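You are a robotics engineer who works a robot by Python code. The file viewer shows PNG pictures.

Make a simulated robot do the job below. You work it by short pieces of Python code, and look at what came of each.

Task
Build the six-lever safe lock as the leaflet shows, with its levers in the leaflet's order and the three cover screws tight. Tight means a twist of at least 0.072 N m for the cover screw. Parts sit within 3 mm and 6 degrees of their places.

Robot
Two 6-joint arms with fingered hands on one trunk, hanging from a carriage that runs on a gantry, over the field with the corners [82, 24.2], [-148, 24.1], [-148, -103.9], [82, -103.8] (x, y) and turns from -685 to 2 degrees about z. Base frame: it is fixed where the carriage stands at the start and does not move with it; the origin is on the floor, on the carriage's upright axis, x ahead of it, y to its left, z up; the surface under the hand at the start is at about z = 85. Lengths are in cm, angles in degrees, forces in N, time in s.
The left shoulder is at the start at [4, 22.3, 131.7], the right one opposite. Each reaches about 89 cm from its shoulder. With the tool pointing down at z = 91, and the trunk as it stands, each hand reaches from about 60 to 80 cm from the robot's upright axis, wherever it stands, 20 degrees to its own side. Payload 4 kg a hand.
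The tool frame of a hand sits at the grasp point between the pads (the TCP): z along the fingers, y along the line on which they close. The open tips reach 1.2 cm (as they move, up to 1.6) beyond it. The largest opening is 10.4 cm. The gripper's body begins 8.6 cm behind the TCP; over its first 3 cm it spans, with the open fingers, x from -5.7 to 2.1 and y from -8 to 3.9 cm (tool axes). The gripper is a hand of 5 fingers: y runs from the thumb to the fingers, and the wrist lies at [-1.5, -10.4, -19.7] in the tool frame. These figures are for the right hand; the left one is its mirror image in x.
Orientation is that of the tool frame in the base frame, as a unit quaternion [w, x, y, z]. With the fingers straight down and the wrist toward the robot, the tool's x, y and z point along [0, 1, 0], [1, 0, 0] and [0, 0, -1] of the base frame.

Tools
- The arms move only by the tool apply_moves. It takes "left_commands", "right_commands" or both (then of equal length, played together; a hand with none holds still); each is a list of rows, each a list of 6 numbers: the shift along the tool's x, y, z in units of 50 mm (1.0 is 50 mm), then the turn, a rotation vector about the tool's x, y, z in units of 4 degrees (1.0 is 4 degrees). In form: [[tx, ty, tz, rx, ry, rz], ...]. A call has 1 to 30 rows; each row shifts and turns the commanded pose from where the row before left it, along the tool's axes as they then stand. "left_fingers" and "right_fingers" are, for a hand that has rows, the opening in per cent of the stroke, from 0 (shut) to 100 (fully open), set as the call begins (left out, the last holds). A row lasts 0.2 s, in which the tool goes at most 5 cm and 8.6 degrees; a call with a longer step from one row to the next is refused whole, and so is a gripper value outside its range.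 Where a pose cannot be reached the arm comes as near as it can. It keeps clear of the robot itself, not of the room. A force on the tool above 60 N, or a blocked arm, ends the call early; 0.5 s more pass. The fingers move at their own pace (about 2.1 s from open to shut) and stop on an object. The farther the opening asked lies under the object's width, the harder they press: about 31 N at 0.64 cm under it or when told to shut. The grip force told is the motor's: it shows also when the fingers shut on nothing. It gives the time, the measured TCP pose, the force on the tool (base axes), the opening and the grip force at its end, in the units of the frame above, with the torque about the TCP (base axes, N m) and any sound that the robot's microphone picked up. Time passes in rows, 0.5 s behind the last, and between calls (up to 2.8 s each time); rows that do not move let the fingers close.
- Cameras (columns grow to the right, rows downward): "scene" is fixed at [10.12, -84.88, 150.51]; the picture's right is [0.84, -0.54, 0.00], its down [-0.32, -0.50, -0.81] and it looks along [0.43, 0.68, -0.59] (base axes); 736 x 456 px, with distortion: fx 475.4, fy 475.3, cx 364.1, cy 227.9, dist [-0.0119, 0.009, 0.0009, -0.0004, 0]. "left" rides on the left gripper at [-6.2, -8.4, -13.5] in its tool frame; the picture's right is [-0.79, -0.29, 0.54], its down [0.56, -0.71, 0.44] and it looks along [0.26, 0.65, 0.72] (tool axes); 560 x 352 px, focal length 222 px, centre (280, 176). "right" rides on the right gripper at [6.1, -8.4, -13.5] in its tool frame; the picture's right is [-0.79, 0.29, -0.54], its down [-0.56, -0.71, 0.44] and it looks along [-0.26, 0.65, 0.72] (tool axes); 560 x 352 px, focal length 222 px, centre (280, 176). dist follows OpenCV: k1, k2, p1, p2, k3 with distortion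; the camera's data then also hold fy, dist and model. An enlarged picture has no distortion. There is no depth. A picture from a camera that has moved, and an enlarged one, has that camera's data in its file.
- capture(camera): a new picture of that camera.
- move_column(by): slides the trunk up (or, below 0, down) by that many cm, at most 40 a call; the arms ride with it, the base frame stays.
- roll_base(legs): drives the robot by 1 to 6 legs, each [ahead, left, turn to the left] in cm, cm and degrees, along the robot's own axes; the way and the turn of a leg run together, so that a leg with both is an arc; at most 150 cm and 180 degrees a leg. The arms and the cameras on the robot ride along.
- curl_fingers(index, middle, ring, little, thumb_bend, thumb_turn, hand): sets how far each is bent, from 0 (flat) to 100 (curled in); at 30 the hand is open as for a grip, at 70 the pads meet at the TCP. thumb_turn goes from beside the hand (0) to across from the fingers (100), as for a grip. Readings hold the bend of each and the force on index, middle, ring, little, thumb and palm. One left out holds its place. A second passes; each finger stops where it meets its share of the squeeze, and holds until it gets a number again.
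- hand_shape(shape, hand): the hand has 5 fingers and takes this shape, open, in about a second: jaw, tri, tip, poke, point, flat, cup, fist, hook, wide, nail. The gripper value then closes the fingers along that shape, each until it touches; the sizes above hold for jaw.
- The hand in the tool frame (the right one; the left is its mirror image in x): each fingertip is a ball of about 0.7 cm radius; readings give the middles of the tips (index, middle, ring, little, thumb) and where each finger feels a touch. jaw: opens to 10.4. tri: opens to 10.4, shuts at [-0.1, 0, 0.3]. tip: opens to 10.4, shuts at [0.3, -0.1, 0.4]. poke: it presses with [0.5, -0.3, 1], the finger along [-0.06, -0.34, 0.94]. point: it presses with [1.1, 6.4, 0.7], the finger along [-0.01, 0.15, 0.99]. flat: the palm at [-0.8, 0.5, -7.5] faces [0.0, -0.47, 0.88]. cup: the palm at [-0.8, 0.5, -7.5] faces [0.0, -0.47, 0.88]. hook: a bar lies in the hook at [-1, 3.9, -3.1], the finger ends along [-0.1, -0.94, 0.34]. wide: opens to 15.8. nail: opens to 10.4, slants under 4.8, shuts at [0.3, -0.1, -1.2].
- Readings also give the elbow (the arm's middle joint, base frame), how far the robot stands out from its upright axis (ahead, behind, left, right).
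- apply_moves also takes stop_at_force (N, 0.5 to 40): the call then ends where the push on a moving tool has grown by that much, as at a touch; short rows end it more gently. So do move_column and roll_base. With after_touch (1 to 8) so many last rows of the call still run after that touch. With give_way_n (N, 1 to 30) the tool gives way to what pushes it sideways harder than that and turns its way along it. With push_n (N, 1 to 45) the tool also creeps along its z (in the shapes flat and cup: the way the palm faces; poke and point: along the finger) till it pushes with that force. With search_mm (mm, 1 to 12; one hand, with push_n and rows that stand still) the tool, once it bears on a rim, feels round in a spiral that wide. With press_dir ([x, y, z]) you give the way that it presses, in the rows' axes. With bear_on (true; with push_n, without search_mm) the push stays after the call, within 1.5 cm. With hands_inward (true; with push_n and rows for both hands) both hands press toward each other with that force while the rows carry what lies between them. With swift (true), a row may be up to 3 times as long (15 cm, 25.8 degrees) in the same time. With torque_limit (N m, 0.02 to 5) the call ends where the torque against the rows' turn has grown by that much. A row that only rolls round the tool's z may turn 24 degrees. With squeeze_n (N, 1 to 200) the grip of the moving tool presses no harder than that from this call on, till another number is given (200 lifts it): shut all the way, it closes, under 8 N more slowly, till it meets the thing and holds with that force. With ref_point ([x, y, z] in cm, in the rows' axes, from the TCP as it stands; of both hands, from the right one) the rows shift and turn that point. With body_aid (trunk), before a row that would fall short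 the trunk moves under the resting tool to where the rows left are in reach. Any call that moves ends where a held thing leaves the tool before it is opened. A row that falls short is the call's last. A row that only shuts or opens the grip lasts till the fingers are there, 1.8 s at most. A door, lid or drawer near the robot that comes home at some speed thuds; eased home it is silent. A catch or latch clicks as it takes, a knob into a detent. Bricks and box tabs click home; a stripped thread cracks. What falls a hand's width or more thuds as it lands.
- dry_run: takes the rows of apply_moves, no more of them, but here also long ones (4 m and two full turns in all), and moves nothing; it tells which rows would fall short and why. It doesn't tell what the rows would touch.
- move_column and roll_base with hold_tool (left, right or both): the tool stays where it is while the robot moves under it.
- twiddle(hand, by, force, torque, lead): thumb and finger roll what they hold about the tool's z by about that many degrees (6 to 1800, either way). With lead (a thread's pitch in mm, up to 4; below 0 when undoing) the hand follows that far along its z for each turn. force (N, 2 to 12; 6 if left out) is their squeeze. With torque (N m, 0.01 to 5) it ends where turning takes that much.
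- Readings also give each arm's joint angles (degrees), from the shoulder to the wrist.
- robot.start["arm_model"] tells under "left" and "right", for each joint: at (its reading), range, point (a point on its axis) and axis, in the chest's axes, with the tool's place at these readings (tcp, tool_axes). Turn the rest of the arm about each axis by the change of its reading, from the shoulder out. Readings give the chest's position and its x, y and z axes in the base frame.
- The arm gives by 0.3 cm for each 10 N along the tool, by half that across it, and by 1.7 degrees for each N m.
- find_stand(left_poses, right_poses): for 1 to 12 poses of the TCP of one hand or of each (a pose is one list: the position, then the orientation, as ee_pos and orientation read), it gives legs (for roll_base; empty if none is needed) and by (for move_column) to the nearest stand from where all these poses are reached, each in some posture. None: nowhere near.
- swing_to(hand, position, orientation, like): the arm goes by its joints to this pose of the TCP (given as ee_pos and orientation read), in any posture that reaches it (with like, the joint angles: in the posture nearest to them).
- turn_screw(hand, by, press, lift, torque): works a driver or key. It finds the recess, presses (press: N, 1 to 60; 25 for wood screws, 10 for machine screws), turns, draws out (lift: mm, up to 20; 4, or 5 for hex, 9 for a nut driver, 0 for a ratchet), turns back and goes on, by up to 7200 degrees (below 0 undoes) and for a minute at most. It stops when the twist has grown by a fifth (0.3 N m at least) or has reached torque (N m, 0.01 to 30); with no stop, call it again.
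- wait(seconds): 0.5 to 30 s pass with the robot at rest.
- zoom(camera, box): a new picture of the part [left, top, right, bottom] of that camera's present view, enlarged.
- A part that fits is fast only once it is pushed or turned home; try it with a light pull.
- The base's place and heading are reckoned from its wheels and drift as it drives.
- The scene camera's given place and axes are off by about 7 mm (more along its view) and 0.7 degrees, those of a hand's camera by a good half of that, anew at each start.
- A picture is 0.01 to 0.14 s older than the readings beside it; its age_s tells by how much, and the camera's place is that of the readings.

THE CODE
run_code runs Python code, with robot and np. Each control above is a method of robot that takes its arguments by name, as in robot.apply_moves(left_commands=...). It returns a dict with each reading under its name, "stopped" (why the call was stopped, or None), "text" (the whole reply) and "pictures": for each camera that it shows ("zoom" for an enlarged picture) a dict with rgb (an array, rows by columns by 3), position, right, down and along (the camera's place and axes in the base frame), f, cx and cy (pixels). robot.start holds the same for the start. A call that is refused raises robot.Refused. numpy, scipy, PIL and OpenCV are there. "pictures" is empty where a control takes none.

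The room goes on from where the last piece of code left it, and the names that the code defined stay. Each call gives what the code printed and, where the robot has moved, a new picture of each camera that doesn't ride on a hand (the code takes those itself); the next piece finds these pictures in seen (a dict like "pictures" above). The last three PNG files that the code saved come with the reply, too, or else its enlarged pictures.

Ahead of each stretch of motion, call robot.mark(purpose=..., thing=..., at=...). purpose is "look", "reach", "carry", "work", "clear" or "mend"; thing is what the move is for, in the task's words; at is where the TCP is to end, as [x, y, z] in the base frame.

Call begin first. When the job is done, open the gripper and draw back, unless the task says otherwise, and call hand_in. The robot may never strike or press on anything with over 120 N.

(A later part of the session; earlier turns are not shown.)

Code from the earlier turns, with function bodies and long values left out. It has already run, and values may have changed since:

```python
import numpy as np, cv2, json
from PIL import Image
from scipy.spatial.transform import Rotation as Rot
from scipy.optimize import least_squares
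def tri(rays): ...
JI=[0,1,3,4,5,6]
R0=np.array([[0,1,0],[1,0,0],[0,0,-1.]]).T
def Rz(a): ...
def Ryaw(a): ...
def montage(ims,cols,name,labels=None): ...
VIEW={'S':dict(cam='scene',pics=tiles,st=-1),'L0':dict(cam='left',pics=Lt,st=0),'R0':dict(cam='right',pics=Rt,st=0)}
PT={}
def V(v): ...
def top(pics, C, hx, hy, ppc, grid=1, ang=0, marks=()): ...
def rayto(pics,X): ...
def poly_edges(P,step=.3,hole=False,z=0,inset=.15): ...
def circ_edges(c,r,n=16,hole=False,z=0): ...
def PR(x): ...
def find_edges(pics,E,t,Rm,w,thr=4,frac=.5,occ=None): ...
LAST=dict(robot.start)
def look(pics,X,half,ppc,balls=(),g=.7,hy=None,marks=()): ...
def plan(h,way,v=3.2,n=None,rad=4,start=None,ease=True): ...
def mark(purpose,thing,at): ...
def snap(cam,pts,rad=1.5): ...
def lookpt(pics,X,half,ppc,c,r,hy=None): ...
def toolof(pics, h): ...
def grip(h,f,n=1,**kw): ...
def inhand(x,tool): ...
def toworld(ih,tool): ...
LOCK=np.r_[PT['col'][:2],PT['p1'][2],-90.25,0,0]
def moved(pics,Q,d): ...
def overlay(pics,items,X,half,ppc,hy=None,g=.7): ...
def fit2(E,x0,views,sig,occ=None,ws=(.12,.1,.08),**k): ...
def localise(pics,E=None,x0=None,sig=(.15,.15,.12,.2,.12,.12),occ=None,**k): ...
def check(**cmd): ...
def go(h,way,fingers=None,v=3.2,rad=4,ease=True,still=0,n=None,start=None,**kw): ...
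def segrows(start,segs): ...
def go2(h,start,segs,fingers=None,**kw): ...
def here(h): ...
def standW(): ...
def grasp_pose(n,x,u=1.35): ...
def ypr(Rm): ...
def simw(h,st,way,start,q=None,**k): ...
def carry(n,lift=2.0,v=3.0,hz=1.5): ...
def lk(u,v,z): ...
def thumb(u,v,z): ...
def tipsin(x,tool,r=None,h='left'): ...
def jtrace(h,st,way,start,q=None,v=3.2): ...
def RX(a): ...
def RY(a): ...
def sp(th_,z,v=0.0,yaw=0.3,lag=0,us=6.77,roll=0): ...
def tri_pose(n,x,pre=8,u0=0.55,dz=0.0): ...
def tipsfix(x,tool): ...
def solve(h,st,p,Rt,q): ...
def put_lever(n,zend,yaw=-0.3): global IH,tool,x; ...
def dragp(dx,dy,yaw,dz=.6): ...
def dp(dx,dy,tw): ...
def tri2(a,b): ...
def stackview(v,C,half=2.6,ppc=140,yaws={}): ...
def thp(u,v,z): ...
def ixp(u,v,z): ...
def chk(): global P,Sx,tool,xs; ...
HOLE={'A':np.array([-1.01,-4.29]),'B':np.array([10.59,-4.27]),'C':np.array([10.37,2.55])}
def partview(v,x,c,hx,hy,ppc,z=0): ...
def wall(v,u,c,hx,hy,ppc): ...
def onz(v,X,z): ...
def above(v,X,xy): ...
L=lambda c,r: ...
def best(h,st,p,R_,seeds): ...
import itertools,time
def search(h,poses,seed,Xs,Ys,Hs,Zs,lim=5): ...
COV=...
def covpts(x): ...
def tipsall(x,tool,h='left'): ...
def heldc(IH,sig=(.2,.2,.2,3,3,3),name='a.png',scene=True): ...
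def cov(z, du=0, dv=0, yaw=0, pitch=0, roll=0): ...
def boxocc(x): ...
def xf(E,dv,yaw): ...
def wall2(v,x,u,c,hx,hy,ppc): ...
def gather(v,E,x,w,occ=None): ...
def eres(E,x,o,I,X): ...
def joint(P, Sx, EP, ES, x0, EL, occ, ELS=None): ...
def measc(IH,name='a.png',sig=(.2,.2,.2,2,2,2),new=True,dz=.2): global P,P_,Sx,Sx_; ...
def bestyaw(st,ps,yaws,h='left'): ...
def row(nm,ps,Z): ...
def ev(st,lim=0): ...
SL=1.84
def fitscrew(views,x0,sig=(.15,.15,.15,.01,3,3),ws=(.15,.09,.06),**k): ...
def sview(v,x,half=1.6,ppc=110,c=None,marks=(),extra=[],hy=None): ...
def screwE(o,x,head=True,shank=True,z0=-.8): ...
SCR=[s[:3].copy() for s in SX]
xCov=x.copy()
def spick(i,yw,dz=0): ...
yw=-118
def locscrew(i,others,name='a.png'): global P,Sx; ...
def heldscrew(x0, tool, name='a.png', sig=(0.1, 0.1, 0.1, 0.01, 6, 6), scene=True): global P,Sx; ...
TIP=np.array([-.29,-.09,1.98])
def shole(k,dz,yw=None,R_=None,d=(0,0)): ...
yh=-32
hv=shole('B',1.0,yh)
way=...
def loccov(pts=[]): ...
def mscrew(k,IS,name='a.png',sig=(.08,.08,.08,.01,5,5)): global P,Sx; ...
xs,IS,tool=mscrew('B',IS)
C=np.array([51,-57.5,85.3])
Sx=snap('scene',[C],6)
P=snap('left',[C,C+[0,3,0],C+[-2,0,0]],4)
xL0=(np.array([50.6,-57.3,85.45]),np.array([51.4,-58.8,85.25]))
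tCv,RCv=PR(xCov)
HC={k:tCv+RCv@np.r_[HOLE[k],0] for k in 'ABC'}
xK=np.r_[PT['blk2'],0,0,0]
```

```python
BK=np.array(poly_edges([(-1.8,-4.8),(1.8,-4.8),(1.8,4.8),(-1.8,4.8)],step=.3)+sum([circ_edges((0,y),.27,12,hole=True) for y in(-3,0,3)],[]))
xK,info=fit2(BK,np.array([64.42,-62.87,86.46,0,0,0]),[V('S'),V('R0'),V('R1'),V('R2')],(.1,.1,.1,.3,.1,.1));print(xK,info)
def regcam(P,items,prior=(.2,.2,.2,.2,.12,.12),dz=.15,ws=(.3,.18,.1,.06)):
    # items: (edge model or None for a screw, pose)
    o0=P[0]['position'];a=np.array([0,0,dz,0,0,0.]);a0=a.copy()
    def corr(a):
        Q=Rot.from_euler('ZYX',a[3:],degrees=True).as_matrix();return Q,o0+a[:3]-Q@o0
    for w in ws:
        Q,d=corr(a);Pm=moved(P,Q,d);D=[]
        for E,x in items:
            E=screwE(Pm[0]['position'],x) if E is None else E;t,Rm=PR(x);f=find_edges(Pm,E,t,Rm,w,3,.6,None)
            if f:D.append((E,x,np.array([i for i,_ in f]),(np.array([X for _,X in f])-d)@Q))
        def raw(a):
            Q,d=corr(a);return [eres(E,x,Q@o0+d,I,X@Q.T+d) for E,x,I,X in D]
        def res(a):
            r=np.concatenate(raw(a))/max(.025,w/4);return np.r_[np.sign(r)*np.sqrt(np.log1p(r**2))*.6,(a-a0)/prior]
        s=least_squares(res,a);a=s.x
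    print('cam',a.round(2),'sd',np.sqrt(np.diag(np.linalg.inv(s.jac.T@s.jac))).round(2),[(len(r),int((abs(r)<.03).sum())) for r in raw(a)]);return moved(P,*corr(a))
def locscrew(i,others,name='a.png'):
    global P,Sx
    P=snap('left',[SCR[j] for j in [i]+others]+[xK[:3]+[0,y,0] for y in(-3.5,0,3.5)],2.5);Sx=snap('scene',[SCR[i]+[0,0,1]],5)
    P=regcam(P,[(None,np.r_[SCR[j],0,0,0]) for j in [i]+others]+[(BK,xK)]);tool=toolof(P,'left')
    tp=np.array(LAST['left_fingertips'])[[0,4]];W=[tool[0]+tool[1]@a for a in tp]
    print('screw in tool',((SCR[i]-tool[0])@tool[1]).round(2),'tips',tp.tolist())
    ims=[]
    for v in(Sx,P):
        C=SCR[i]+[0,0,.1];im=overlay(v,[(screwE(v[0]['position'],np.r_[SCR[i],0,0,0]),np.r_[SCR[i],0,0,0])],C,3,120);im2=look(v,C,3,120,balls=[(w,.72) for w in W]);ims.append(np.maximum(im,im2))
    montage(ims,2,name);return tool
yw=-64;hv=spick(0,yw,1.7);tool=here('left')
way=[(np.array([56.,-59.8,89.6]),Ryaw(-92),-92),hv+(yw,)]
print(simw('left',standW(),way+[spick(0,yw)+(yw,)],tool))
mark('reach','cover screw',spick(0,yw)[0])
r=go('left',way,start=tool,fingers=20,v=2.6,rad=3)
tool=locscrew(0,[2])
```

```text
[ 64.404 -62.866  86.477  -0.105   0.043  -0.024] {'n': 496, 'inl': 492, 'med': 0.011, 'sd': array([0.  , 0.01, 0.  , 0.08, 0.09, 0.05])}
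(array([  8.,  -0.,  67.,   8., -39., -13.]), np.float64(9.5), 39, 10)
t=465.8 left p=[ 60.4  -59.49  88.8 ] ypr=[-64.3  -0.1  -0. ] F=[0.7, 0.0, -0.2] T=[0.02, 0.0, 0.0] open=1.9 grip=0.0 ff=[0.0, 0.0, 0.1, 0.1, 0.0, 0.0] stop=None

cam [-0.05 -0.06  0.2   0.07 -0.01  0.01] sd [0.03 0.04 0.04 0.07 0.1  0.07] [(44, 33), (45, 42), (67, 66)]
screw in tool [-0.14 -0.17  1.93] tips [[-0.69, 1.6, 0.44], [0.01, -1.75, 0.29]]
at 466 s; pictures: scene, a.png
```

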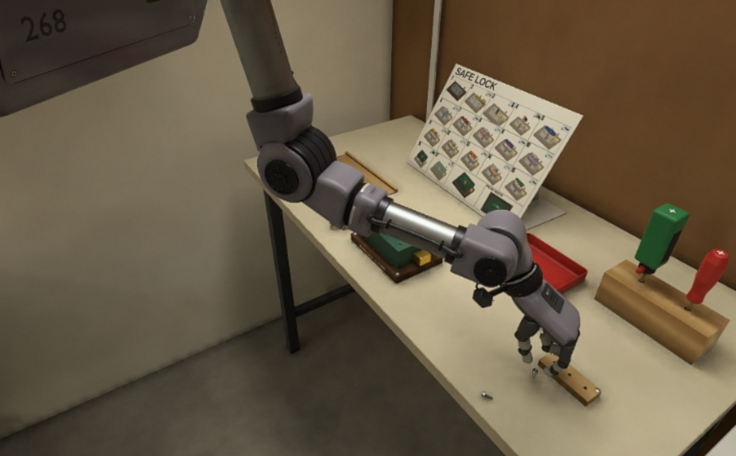

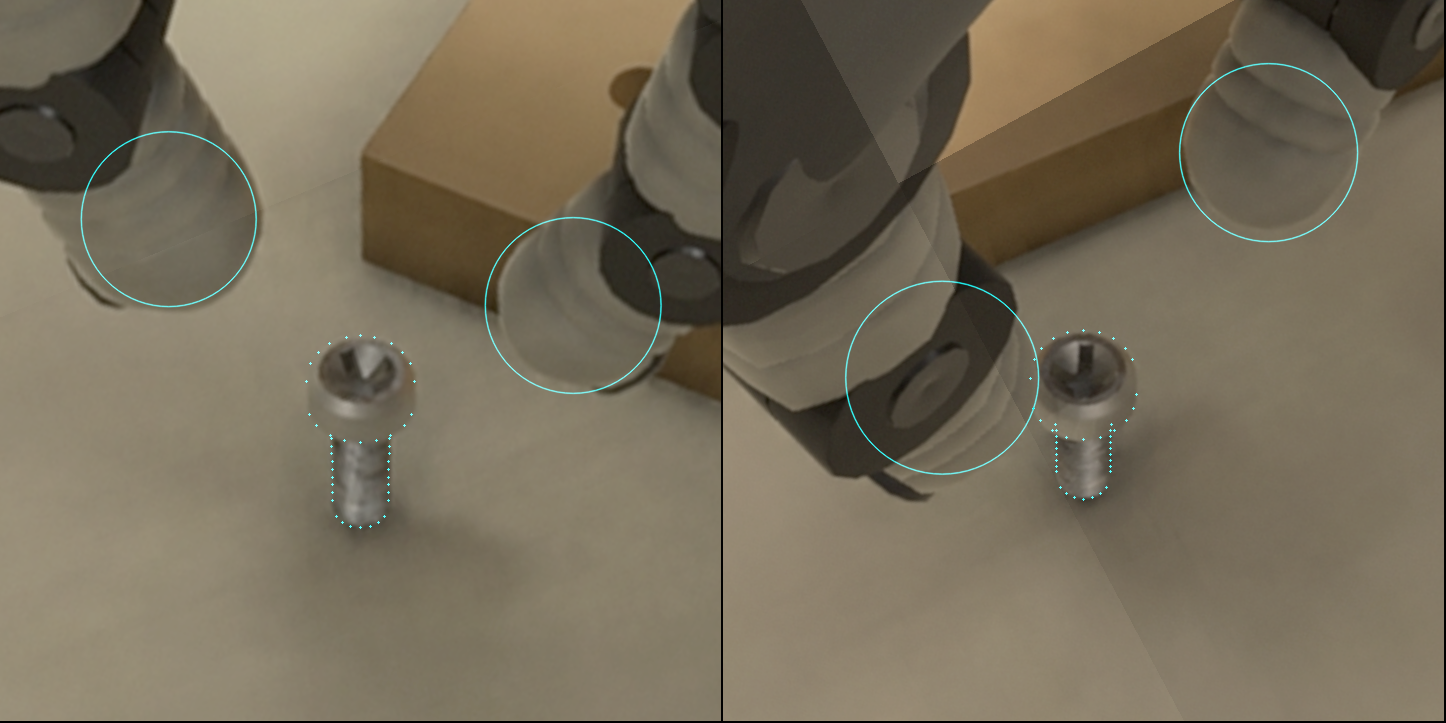

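```python
PIN=np.array([-.31,-.13,.335])
def RP(yw):return Rz(yw)@RY(-3.5)@R0
def spick(i,yw,dz=0):
    R_=RP(yw);return SCR[i]+[0,0,-.30+dz]-R_@PIN,R_
g=spick(0,yw);print([(g[1]@a).round(2) for a in([-.62,.74,.4],[.08,-.98,.27])])
r=go2('left',tool,[(g[0]+[0,0,.7],g[1],2),g+(2,)])
tool=locscrew(0,[2]);print('head mid in tool',((SCR[0]-[0,0,.3]-tool[0])@tool[1]).round(2),'want',PIN)
```

```text
[array([-0.22, -0.96, -0.35]), array([-0.35,  0.9 , -0.33])]
t=466.8 left p=[ 60.55 -59.34  86.88] ypr=[-63.9  -3.3  -0.3] F=[-0.2, -0.7, -0.5] T=[0.01, 0.0, -0.02] open=1.9 grip=0.0 ff=[0.1, 0.1, 0.1, 0.0, 0.0, 0.0] stop=None
cam [-0.03 -0.05  0.3  -0.08  0.    0.1 ] sd [0.03 0.03 0.04 0.07 0.1  0.07] [(45, 41), (45, 37), (50, 47)]
screw in tool [-0.28 -0.07  0.1 ] tips [[-0.69, 1.6, 0.44], [0.01, -1.75, 0.29]]
head mid in tool [-0.28 -0.09  0.4 ] want [-0.31  -0.13   0.335]
at 467 s; pictures: scene, a.png
```

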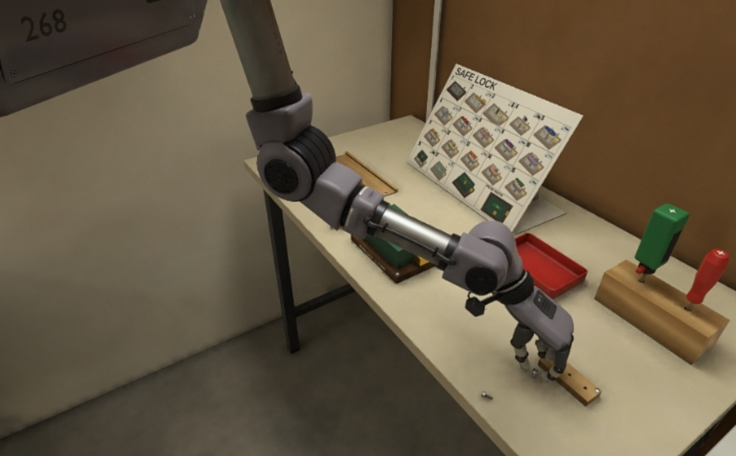

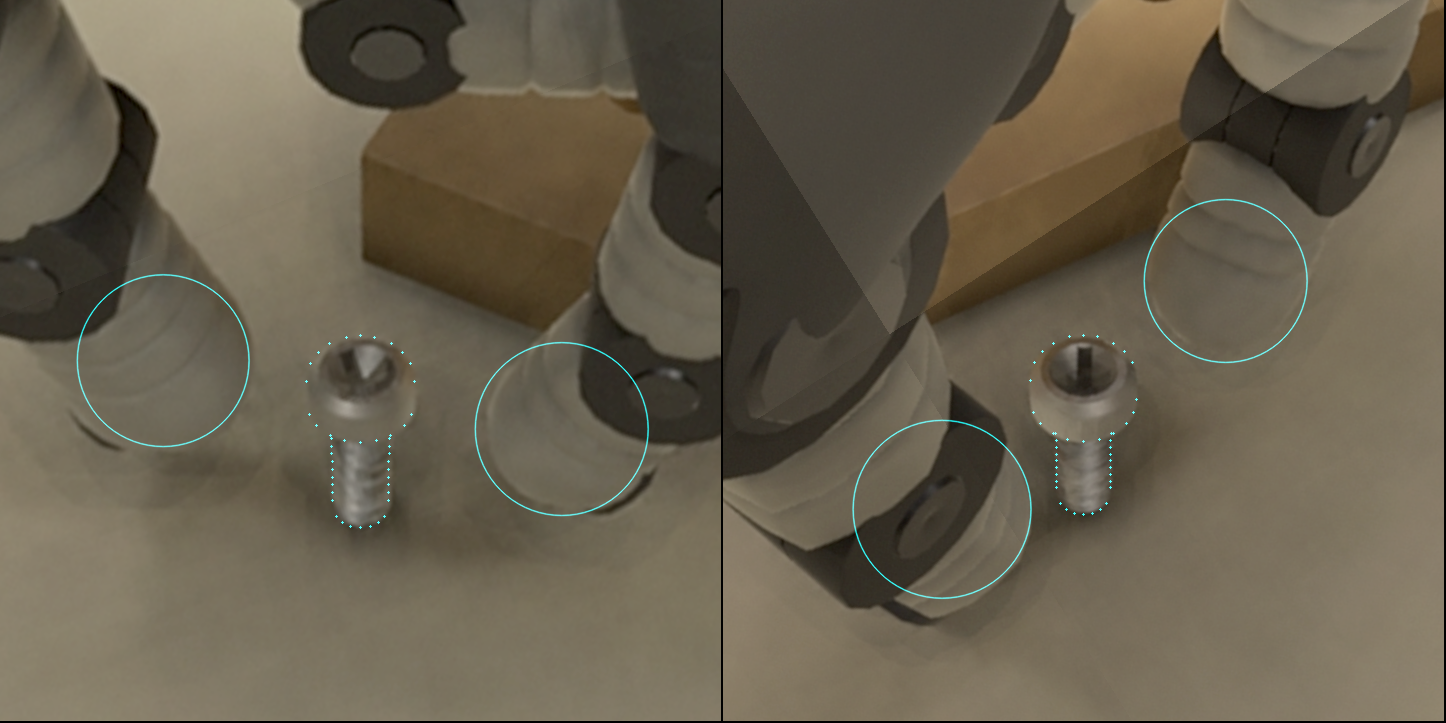

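```python
mark('work','cover screw',tool[0])
r=grip('left',0,n=2,squeeze_n=4);print([l for l in LAST['text'].split('\n') if 'touch' in l])
xs,IS=heldscrew(np.r_[SCR[0],0,0,0],tool,name='b.png')
```

```text
t=468.1 left p=[ 60.57 -59.2   86.89] ypr=[-63.9  -3.3  -0.3] F=[0.0, -1.0, 0.0] T=[0.01, 0.03, 0.01] open=0.31 grip=0.1 ff=[0.0, 0.0, 0.1, 0.0, 0.0, 0.1] stop=None
tips [[-0.66, 0.54, 0.31], [0.99, -0.43, -5.13], [2.58, -0.72, -5.87], [4.26, -1.01, -6.45], [-0.12, -0.55, 0.21]]
[]
screw [ 60.11 -59.2   87.02   0.    -3.26  -4.05] (61, 52) head in tool [-0.2  -0.27 -0.02] tip in tool [-0.15 -0.21  1.82]
at 468 s; pictures: scene, b.png
```

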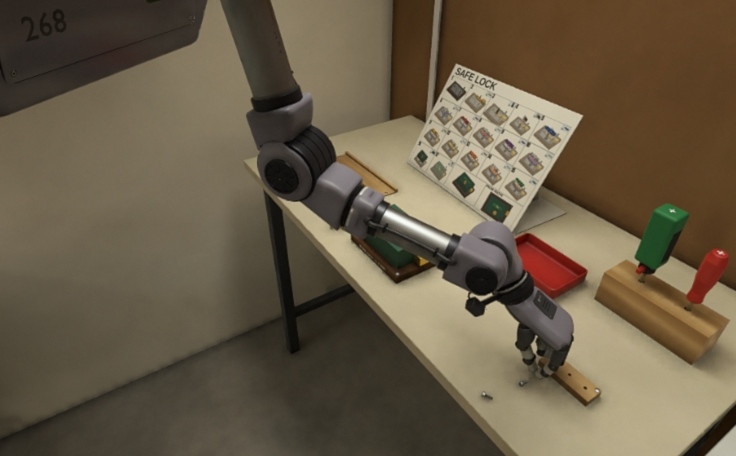

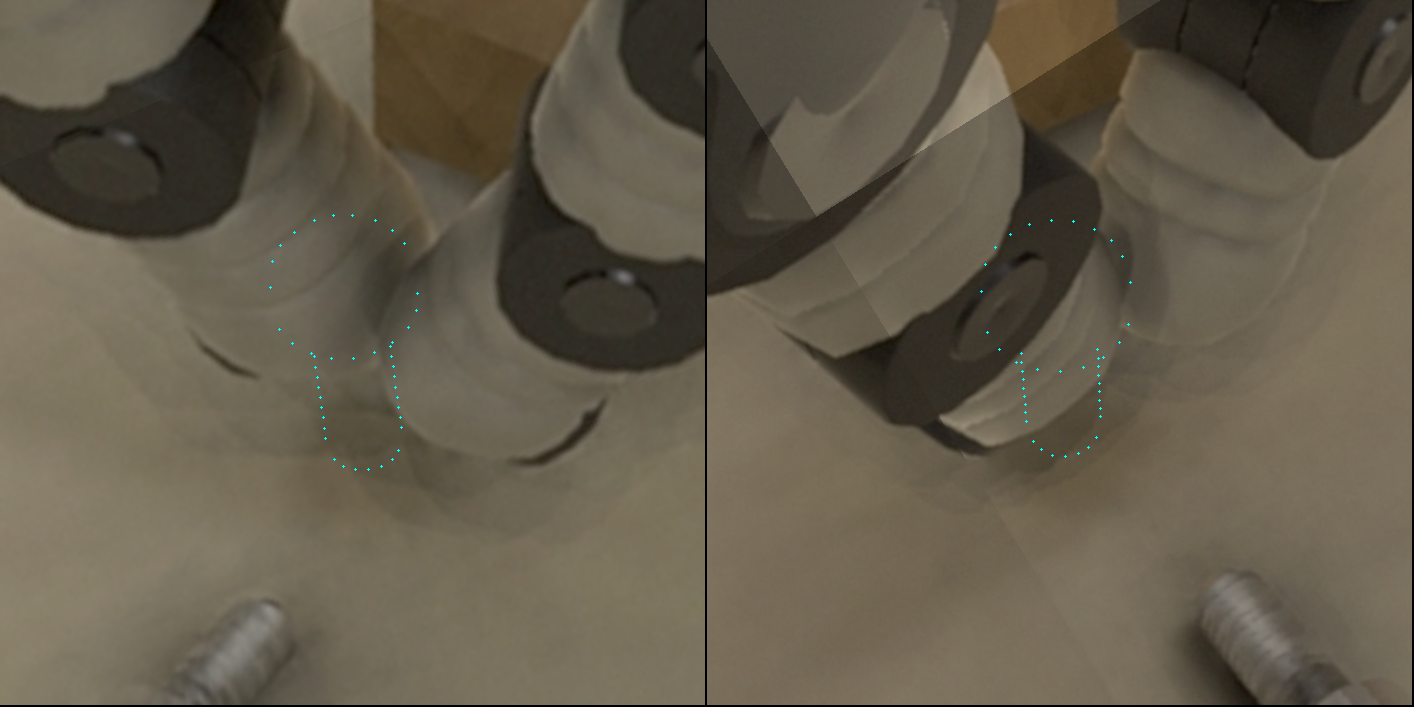

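```python
def axis(az,el):return np.array([np.cos(np.radians(el))*np.cos(np.radians(az)),np.cos(np.radians(el))*np.sin(np.radians(az)),np.sin(np.radians(el))])
HP2=np.array([(.33,0),(.39,.03),(.435,.09),(.45,.17),(.45,.42),(.43,.45)]);TP2=np.array([(.24,SL-.07),(.18,SL)])
def silpts(o,h,a,s0=.75):
    # h: head top centre, a: unit axis from head to tip. rows: r,s,normal(3)
    d=h+a*.9-o;d/=np.linalg.norm(d);e1=np.cross(a,d);e1/=np.linalg.norm(e1);e2=np.cross(d,e1);e2*=np.sign(e2@a);E=[]
    for f in np.arange(20)*np.pi/10:
        n=e1*np.cos(f)+e2*np.sin(f)
        if n@e2>.8:continue
        k=np.sqrt(1-(n@a)**2);i=np.argmax(HP2[:,0]*k+HP2[:,1]*(n@a));E.append(np.r_[HP2[i],n])
    for sg in(-1,1):
        for s in(.2,.3,.4):E.append(np.r_[.45,s,sg*e1])
        for s in np.arange(s0,SL-.1,.1):E.append(np.r_[.24,s,sg*e1])
    for f in np.linspace(.5,np.pi-.5,7):
        n=e1*np.cos(f)+e2*np.sin(f);k=np.sqrt(1-(n@a)**2);i=np.argmax(TP2[:,0]*k+TP2[:,1]*(n@a));E.append(np.r_[TP2[i],n])
    return np.array(E),d
def sil3(E,h,a):
    n=E[:,2:];m=n-np.outer(n@a,a);m/=np.maximum(np.linalg.norm(m,axis=1),.05)[:,None];return h+np.outer(E[:,1],a)+m*E[:,:1]
def fitlying(views,h0,a0,sig=(.2,.2,.1,15),ws=(.25,.15,.09,.06),s0=.75):
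    h0=np.array(h0,float);a0=a0/np.linalg.norm(a0);b1=np.cross(a0,[.3,.2,.9]);b1/=np.linalg.norm(b1);b2=np.cross(a0,b1);p=np.zeros(5)
    def ha(p):
        a=a0+b1*p[3]+b2*p[4];return h0+p[:3],a/np.linalg.norm(a)
    for w in ws:
        h,a=ha(p);D=[]
        for v in views:
            o=v[0]['position'];E,d=silpts(o,h,a,s0);X=sil3(E,h,a);N=E[:,2:];ex=N[0];Rm=np.c_[ex,np.cross(-d,ex),-d]
            f=find_edges(v,np.c_[(X-h)@Rm,N@Rm],h,Rm,w,3,.7,None)
            if not f:continue
            I=np.array([i for i,_ in f]);Y=np.array([y for _,y in f])-o;Y/=np.linalg.norm(Y,axis=1)[:,None];n=N[I]-Y*np.sum(N[I]*Y,1)[:,None];D.append((E[I],o,n/np.linalg.norm(n,axis=1)[:,None]))
        raw=lambda p:[np.sum((sil3(E,*ha(p))-o)*n,1) for E,o,n in D]
        def res(p):
            r=np.concatenate(raw(p))/max(.02,w/4);return np.r_[np.sign(r)*np.sqrt(np.log1p(r**2)),p/[sig[0],sig[1],sig[2],np.radians(sig[3]),np.radians(sig[3])]]
        p=least_squares(res,p).x
    return ha(p)+([(len(r),int((abs(r)<.03).sum())) for r in raw(p)],)
def lview(v,h,a,half=2,ppc=150,c=None,extra=[],balls=()):
    E,d=silpts(v[0]['position'],h,a);c=h+a*.9 if c is None else c
    im=overlay(v,[(sil3(E,h,a),np.zeros(6))]+extra,c,half,ppc)
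    return np.maximum(im,look(v,c,half,ppc,balls=balls)) if len(balls) else im
C=np.array([58,-59.5,85.4]);Sx=snap('scene',[C,xL0[0]],5);P=snap('left',[C,xL0[0],SCR[2]]+[xK[:3]+[0,y,0] for y in(-3.5,0,3.5)],3)
P=regcam(P,[(None,np.r_[SCR[2],0,0,0]),(BK,xK)],dz=.25)
montage([top(v,C,3.5,3.5,100,grid=1) for v in(Sx,P)],2,'a.png')
a=xL0[1]-xL0[0];h1,a1,info=fitlying([Sx,VIEW['lying']['S'],moved(VIEW['lying']['P'],np.eye(3),np.array([-.2,.07,.2]))],xL0[0],a);print(h1,a1,info)
montage([lview(v,h1,a1) for v in(Sx,moved(VIEW['lying']['P'],np.eye(3),np.array([-.2,.07,.2])))],2,'b.png')
```

```text
cam [-0.04 -0.06  0.14 -0.11 -0.01  0.05] sd [0.03 0.05 0.04 0.11 0.11 0.09] [(45, 41), (55, 54)]
[ 50.541 -57.251  85.473] [ 0.532 -0.816 -0.226] [(48, 41), (46, 40), (44, 41)]
at 468 s; pictures: a.png, b.png
```

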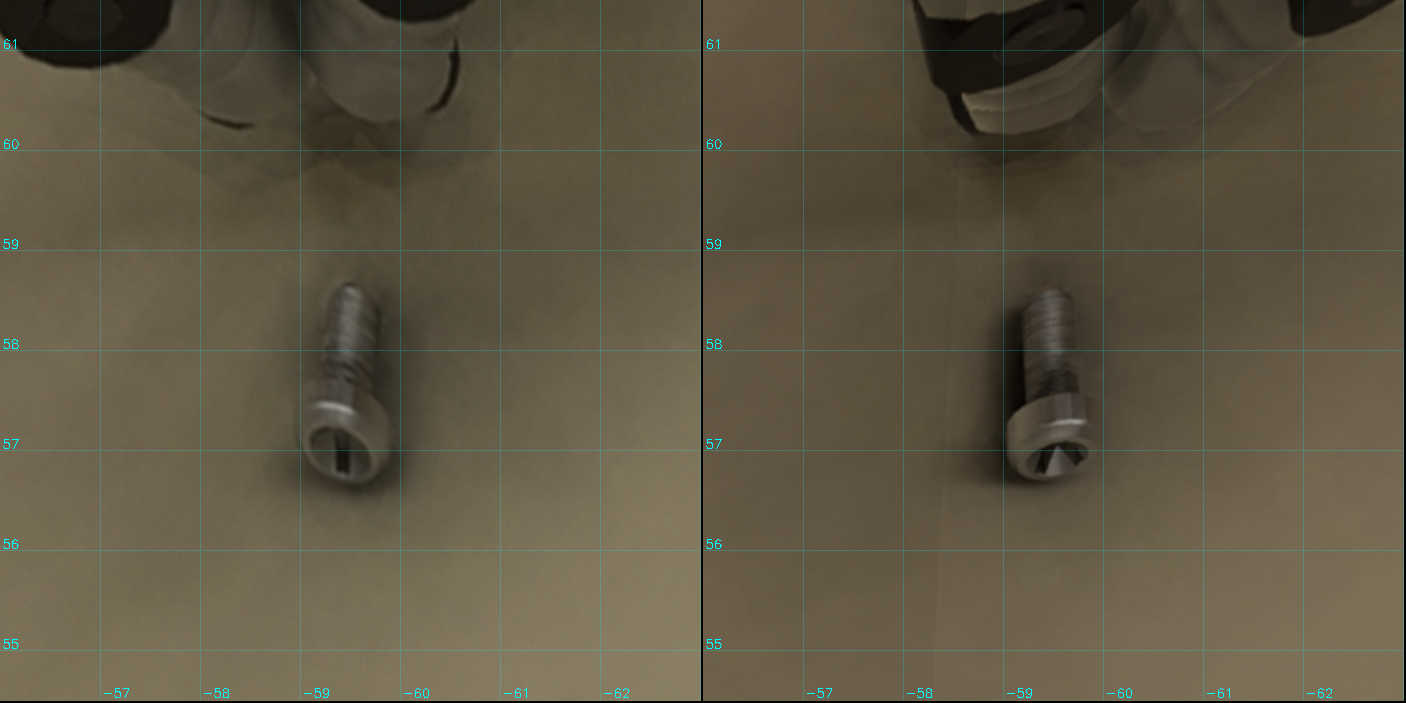

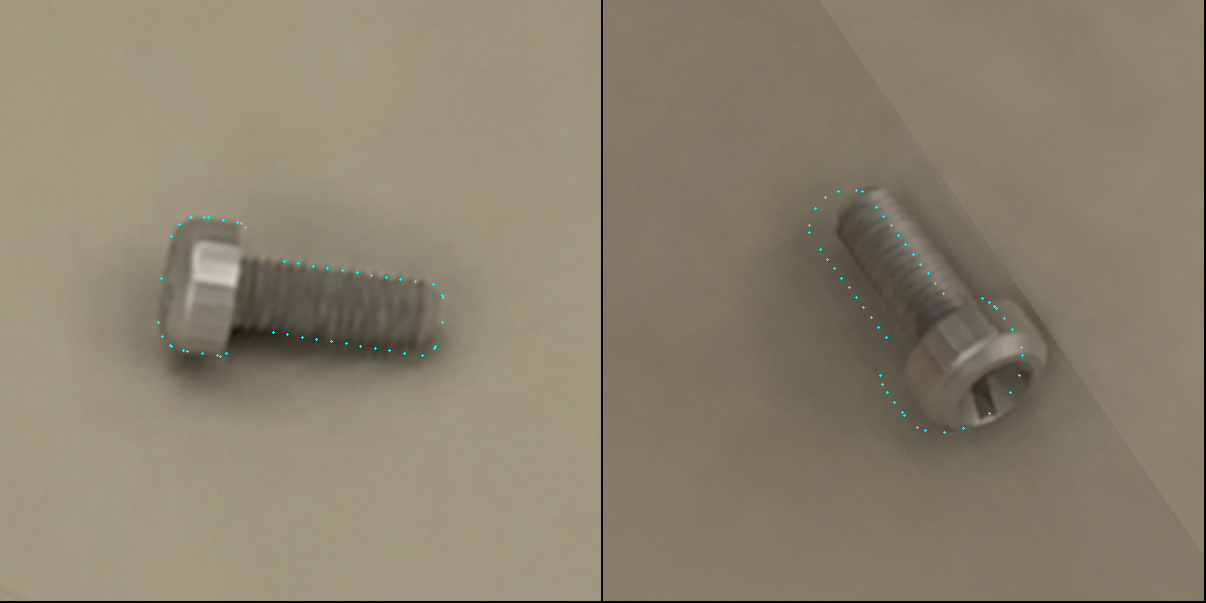

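```python
import inspect
r=robot.capture(camera='scene');im=r['pictures']['scene']['rgb'];Image.fromarray(im).resize((1472,912),Image.LANCZOS).save('a.png')
Sd2=snap('scene',[np.array([88,-58.6,z]) for z in (88,95,102,107)]+[np.array([88,-68,95.])],6)
Image.fromarray(look(Sd2,np.array([88,-61,97.]),14,36)).save('b.png')
Sx=snap('scene',[np.array([57,-59.5,85.5]),np.array([51,-57.5,85.5]),np.array([69,-53,86])],6)
Image.fromarray(look(Sx,np.array([60,-57,86.]),13,45,hy=8)).save('c.png')
print(list(VIEW.keys()))
```

```text
['S', 'L0', 'R0', 'R1', 'R2', 'L1', 'open', 'drvL', 'lying']
at 468 s; pictures: a.png, b.png, c.png
```

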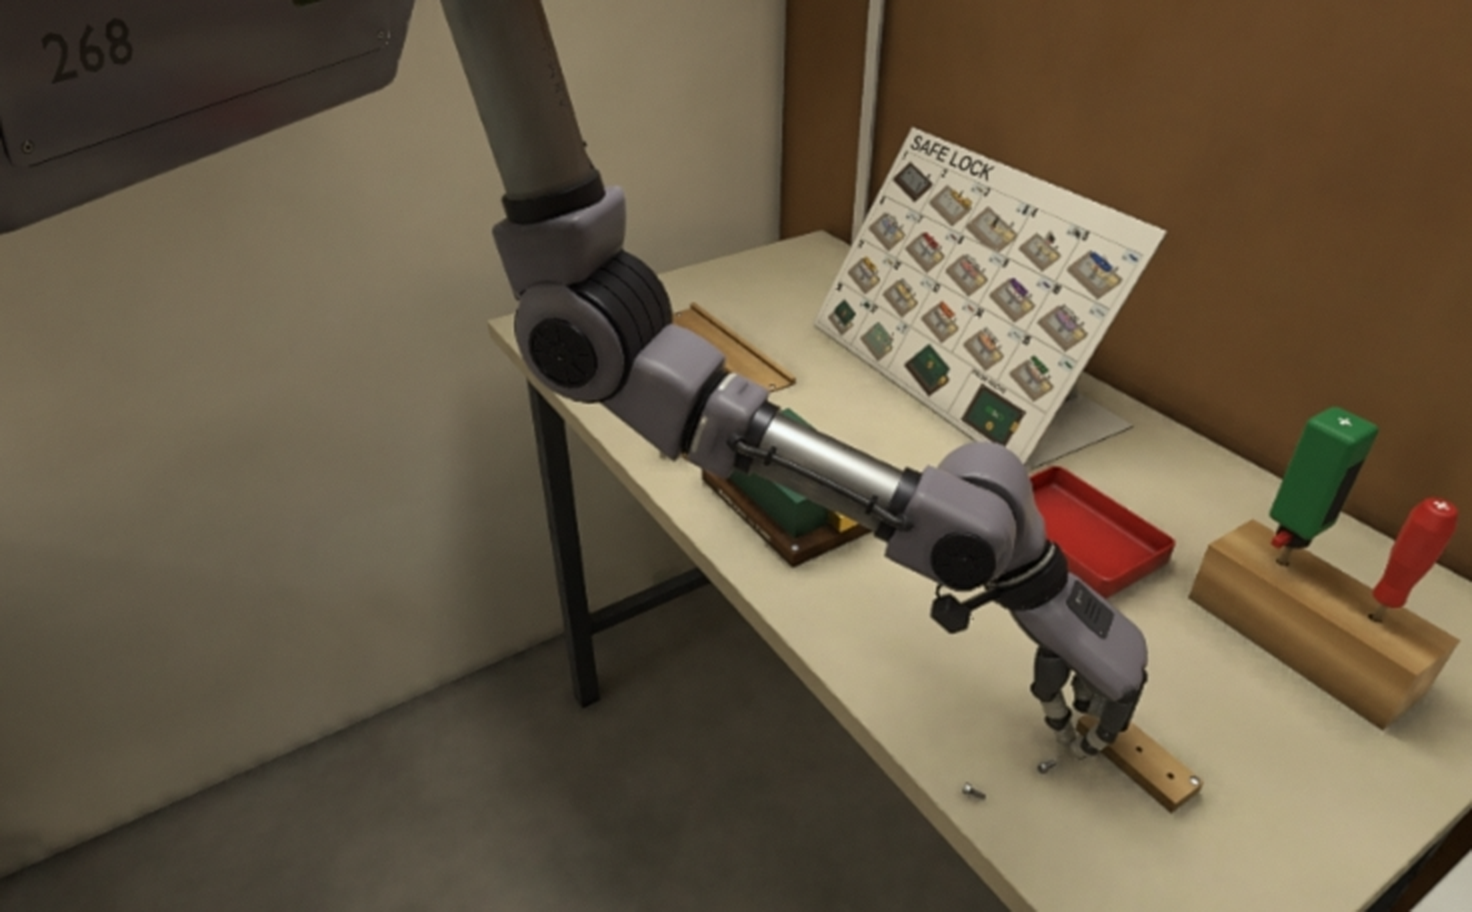

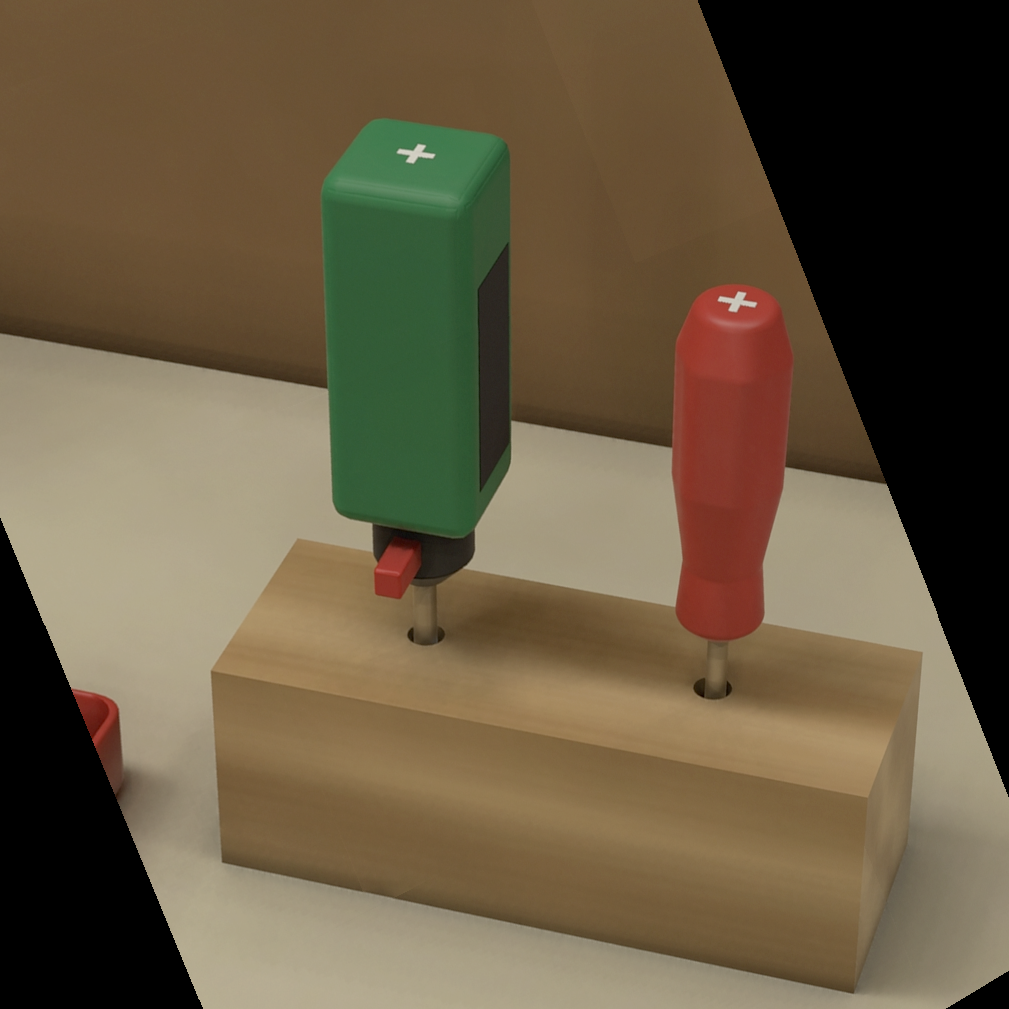

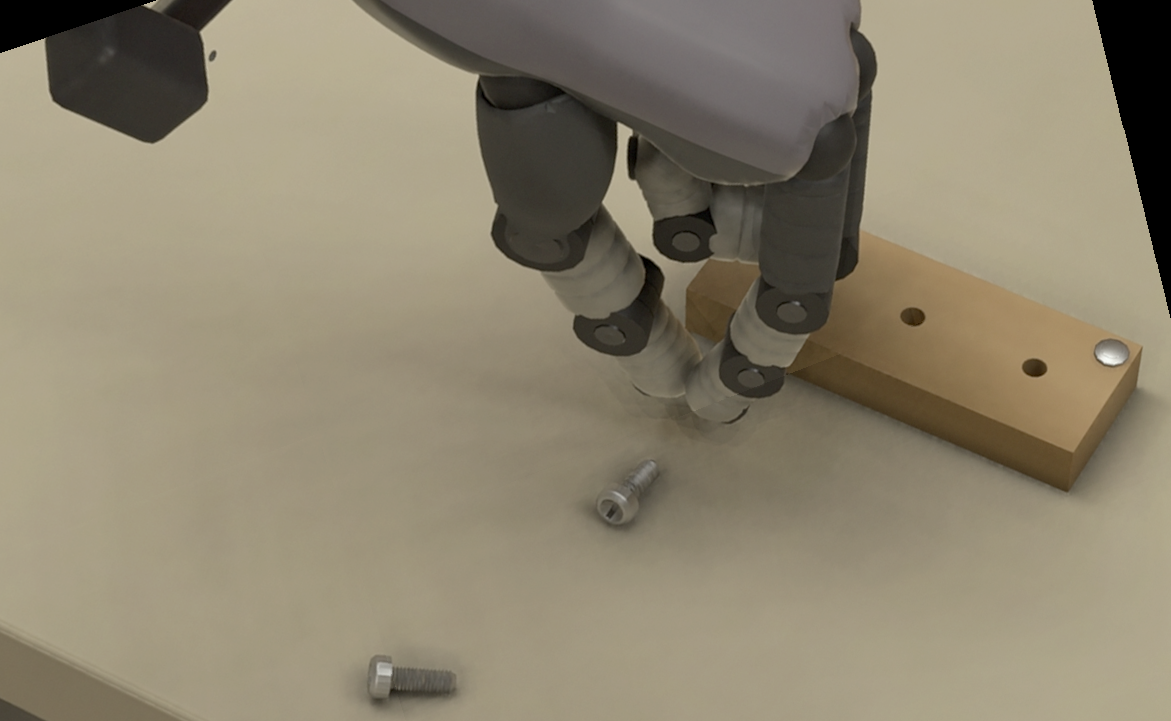

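```python
h0=np.array([56.95,-59.47,85.48]);a0=np.array([1.75,-.03,-.25]);a0/=np.linalg.norm(a0)
P=snap('left',[h0+a0*.9,h1+a1*.9,SCR[2]]+[xK[:3]+[0,y,0] for y in(-3.5,0,3.5)],2.5)
P=regcam(P,[(None,np.r_[SCR[2],0,0,0]),(BK,xK)]);tool=toolof(P,'left');print(tool[0],ypr(tool[1]))
Sx=snap('scene',[h0,h1,SCR[2]],5)
ims=[]
for h,a in((h0,a0),(h1,a1)):
    for v in(Sx,P):ims.append(lview(v,h,a,1.8,130))
montage(ims,2,'a.png');print(xK,h1,a1,LOCK,xCov,HC)
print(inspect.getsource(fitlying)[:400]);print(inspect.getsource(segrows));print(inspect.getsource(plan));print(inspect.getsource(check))
```

```text
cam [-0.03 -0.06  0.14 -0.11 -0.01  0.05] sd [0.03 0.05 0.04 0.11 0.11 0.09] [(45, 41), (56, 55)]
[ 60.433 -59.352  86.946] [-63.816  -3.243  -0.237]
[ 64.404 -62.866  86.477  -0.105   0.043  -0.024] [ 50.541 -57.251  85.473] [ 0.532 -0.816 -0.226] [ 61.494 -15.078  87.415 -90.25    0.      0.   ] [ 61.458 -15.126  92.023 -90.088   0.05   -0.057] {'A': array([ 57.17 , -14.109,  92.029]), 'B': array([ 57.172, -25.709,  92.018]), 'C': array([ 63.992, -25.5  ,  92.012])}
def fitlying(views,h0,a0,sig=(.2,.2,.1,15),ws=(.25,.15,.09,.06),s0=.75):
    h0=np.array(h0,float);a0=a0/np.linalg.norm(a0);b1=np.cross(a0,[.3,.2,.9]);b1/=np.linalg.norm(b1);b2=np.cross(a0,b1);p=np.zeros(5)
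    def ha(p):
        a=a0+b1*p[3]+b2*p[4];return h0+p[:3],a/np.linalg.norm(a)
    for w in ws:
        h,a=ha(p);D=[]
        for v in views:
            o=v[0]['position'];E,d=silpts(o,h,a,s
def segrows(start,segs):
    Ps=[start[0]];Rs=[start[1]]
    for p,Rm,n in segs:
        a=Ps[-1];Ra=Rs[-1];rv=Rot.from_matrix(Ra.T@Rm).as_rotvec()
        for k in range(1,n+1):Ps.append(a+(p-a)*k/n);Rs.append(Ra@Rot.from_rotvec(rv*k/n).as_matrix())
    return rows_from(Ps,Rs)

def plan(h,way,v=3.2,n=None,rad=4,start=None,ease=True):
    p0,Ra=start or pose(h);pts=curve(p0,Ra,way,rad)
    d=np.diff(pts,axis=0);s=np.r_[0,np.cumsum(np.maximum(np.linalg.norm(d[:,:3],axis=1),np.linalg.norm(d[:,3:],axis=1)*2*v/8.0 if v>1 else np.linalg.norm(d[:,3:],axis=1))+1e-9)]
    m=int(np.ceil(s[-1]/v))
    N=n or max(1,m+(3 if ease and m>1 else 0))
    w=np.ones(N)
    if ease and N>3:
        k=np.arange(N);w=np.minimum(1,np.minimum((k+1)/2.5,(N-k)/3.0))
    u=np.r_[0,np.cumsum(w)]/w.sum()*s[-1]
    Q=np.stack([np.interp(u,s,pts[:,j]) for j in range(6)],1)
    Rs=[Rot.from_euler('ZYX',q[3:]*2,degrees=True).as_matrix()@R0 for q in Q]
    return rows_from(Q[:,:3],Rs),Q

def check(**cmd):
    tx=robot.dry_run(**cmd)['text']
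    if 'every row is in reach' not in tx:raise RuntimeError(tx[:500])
at 468 s; pictures: a.png
```

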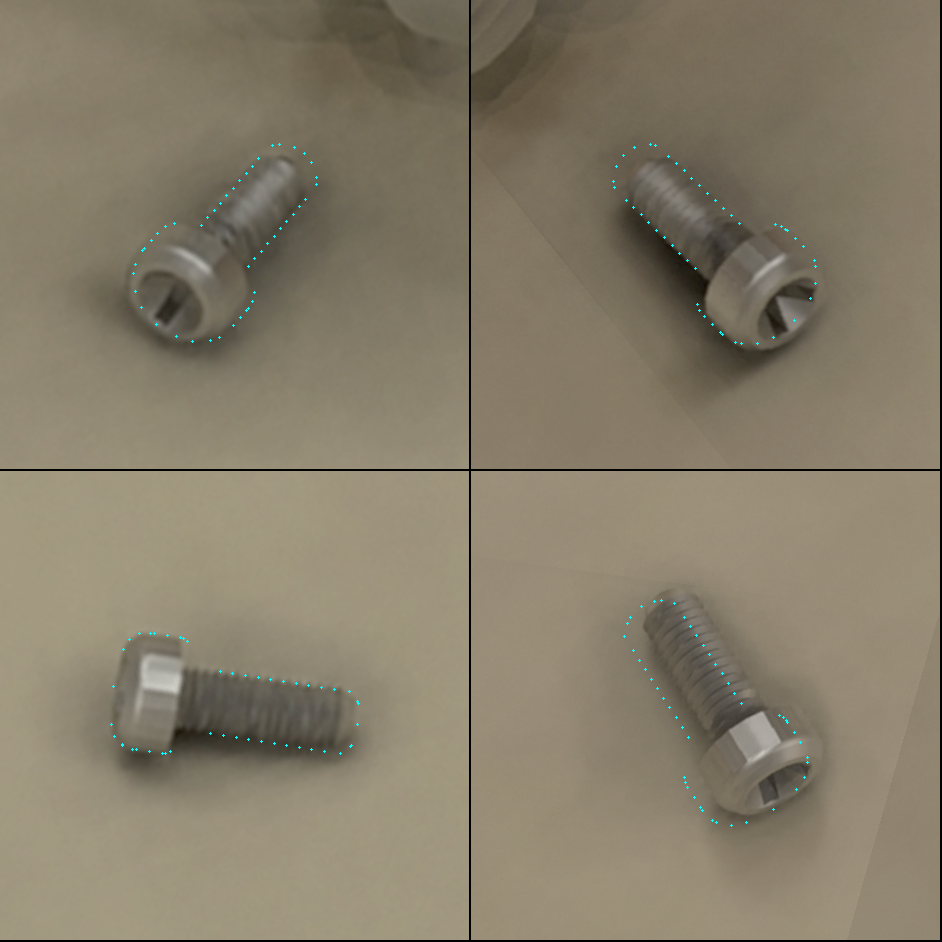

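```python
h0,a0,i0=fitlying([Sx,P],h0,a0);h1,a1,i1=fitlying([Sx,P],h1,a1)
for h,a,i in((h0,a0,i0),(h1,a1,i1)):print(h,a,np.degrees(np.arctan2(a[1],a[0])),np.degrees(np.arcsin(a[2])),i)
ims=[]
for h,a in((h0,a0),(h1,a1)):
    for v in(Sx,P):ims.append(lview(v,h,a,1.8,130))
montage(ims,2,'a.png')
VIEW['lying2']=(Sx,P)
def Rside(psi,lean):
    # tool z heads psi, leaning `lean` from straight down, little-finger side (tool +x) going down
    z=np.array([np.cos(np.radians(psi))*np.sin(np.radians(lean)),np.sin(np.radians(psi))*np.sin(np.radians(lean)),-np.cos(np.radians(lean))])
    y=np.array([-np.sin(np.radians(psi)),np.cos(np.radians(psi)),0]);return np.c_[np.cross(y,z),y,z]
print(Rside(0,0),Ryaw(90),Rside(0,82))
st=standW();print(st,JI)
def allsol(h,st,p,R_,n=25,seed=0):
    rg=np.random.default_rng(seed);o={}
    for k in range(n):
        q=np.array([rg.uniform(-40,60),rg.uniform(0,60),rg.uniform(30,130),rg.uniform(-150,150),rg.uniform(-100,100),rg.uniform(-150,150)])
        q,m=solve(h,st,p,R_,q)
        if m>-9:o[tuple((q/4).round().astype(int))]=(round(m),q.round().astype(int).tolist())
    return sorted(o.values(),reverse=True)
for k in 'AB':
    for psi in(-60,-40,-20,0,20):
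        print(k,psi,allsol('left',st,HC[k]+[0,0,1.5],Rside(psi,80),12)[:3])
```

```text
[ 56.873 -59.446  85.625] [ 0.945 -0.068 -0.32 ] -4.1005884197572575 -18.633021391721833 [(46, 36), (48, 39)]
[ 50.437 -57.255  85.306] [ 0.552 -0.816 -0.169] -55.9238899336292 -9.75708134341355 [(47, 45), (48, 40)]
[[-1. -0.  0.]
 [ 0.  1.  0.]
 [-0.  0. -1.]] [[-1.  0.  0.]
 [ 0.  1.  0.]
 [ 0.  0. -1.]] [[-0.139 -0.     0.99 ]
 [ 0.     1.     0.   ]
 [-0.99   0.    -0.139]]
[ 10.921 -31.987 -55.121 152.02 ] [0, 1, 3, 4, 5, 6]
A -60 [(25, [-41, 23, 48, -133, -66, -88]), (23, [-43, 14, 69, 49, 57, 73])]
A -40 [(25, [-40, 15, 55, -114, -66, -104]), (21, [-42, 11, 80, 74, 60, 51])]
A -20 [(18, [-36, 8, 59, -96, -72, -118]), (18, [-38, 8, 85, 91, 71, 37])]
A 0 [(17, [-30, 7, 85, 105, 87, 30]), (13, [-28, 3, 59, -81, -83, -127])]
A 20 [(12, [-18, 2, 55, -66, -96, -131]), (12, [-20, 8, 79, 117, 103, 29])]
B -60 [(27, [-36, 17, 59, -132, -57, -103]), (18, [-38, 8, 80, 53, 47, 56])]
B -40 [(18, [-32, 8, 61, -115, -63, -118]), (13, [-35, 3, 85, 73, 56, 37])]
B -20 [(11, [-26, 1, 59, -100, -74, -129]), (9, [-28, -1, 85, 86, 71, 27])]
B 0 [(7, [-18, -3, 80, 96, 89, 23]), (6, [-16, -4, 53, -86, -87, -133])]
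B 20 [(9, [-7, -1, 70, 107, 106, 25]), (5, [-4, -5, 44, -70, -101, -131])]
at 468 s; pictures: a.png
```

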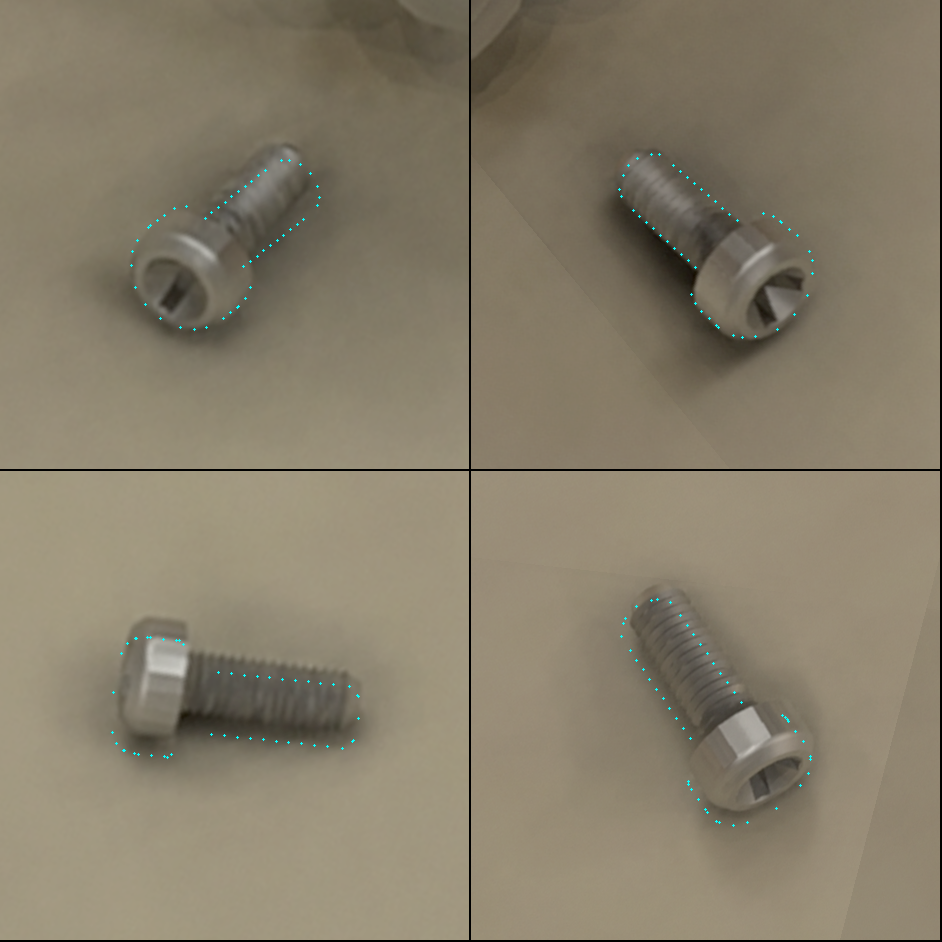

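```python
def ends(views,c,px,half=1.8,ppc=130):
    out=[]
    for j,z in((0,85.52),(1,85.29)):
        rs=[rayto(v,lookpt(v,c,half,ppc,*p[j])) for v,p in zip(views,px)]
        X,e=tri(rs);on=[o+d*(z-o[2])/d[2] for o,d in rs];print(X,np.round(e,2),on);out.append(np.mean(on,0))
    return out
e0=ends((Sx,P),h0+a0*.9,[((172,287),(284,164)),((307,297),(176,177))])
e1=ends((Sx,P),h1+a1*.9,[((128,206),(356,234)),((298,312),(190,131))])
for e in(e0,e1):print(e[1]-e[0],np.linalg.norm(e[1]-e[0]),np.degrees(np.arctan2(*(e[1]-e[0])[1::-1])))
poses={'L0':(np.array([57.3,-59.4,84.4]),Ryaw(-80)),'L1':(np.array([50.8,-57.5,84.4]),Ryaw(-136))}
res=[]
for X,Y,Hd,Z in itertools.product((2,6,10.9),(-36,-32,-28),(-62,-55.1,-48),(140,146,152)):
    s=np.array([X,Y,Hd,Z]);m=[]
    for k,(p,R_) in poses.items():m.append(solve('left',s,p,R_,np.array([5,0,68,10,-40,ypr(R_)[0]-Hd]))[1])
    m.append(max(solve('left',s,HC['A']+[0,0,1],Rside(ps,80),np.array([-40,15,55,-114,-66,-104.]))[1] for ps in(-40,-20,0)))
    m.append(max(solve('left',s,HC['B']+[0,0,1],Rside(ps,80),np.array([-16,-4,53,-86,-87,-133.]))[1] for ps in(5,20)))
    res.append((round(min(m)),s.tolist(),np.round(m).tolist()))
res.sort(reverse=True); print(*res[:10],sep='\n'); print([r for r in res if r[1]==[10.9,-32,-55.1,152] or r[1]==[10.9,-32,-55.1,146]])
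```

```text
[ 56.822 -59.464  85.631] [0. 0.] [array([ 56.903, -59.419,  85.52 ]), array([ 56.866, -59.507,  85.52 ])]
[ 58.464 -59.507  85.343] [0.05 0.05] [array([ 58.56 , -59.487,  85.29 ]), array([ 58.439, -59.508,  85.29 ])]
[ 50.451 -57.313  85.527] [0.02 0.02] [array([ 50.471, -57.322,  85.52 ]), array([ 50.437, -57.301,  85.52 ])]
[ 51.335 -58.798  85.291] [0.05 0.05] [array([ 51.377, -58.821,  85.29 ]), array([ 51.3  , -58.767,  85.29 ])]
[ 1.615 -0.034 -0.23 ] 1.631832737463932 -1.2140030096669894
[ 0.885 -1.483 -0.23 ] 1.7418363261661267 -59.180848361049456
(19, [2, -36, -62, 146], [29.0, 31.0, 26.0, 19.0])
(18, [2, -36, -62, 140], [33.0, 32.0, 20.0, 18.0])
(17, [2, -32, -62, 140], [28.0, 30.0, 24.0, 17.0])
(17, [2, -36, -62, 152], [27.0, 29.0, 28.0, 17.0])
(16, [6, -36, -62, 140], [28.0, 31.0, 18.0, 16.0])
(16, [2, -32, -62, 146], [26.0, 28.0, 24.0, 16.0])
(16, [2.0, -36.0, -55.1, 146.0], [22.0, 24.0, 26.0, 16.0])
(16, [2.0, -36.0, -55.1, 140.0], [24.0, 25.0, 26.0, 16.0])
(15, [6, -36, -62, 146], [25.0, 28.0, 22.0, 15.0])
(15, [2, -28, -62, 140], [24.0, 27.0, 23.0, 15.0])
[(6, [10.9, -32.0, -55.1, 152.0], [10.0, 13.0, 25.0, 6.0]), (5, [10.9, -32.0, -55.1, 146.0], [10.0, 12.0, 19.0, 5.0])]
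at 468 s; pictures: none, as the robot has not moved
```

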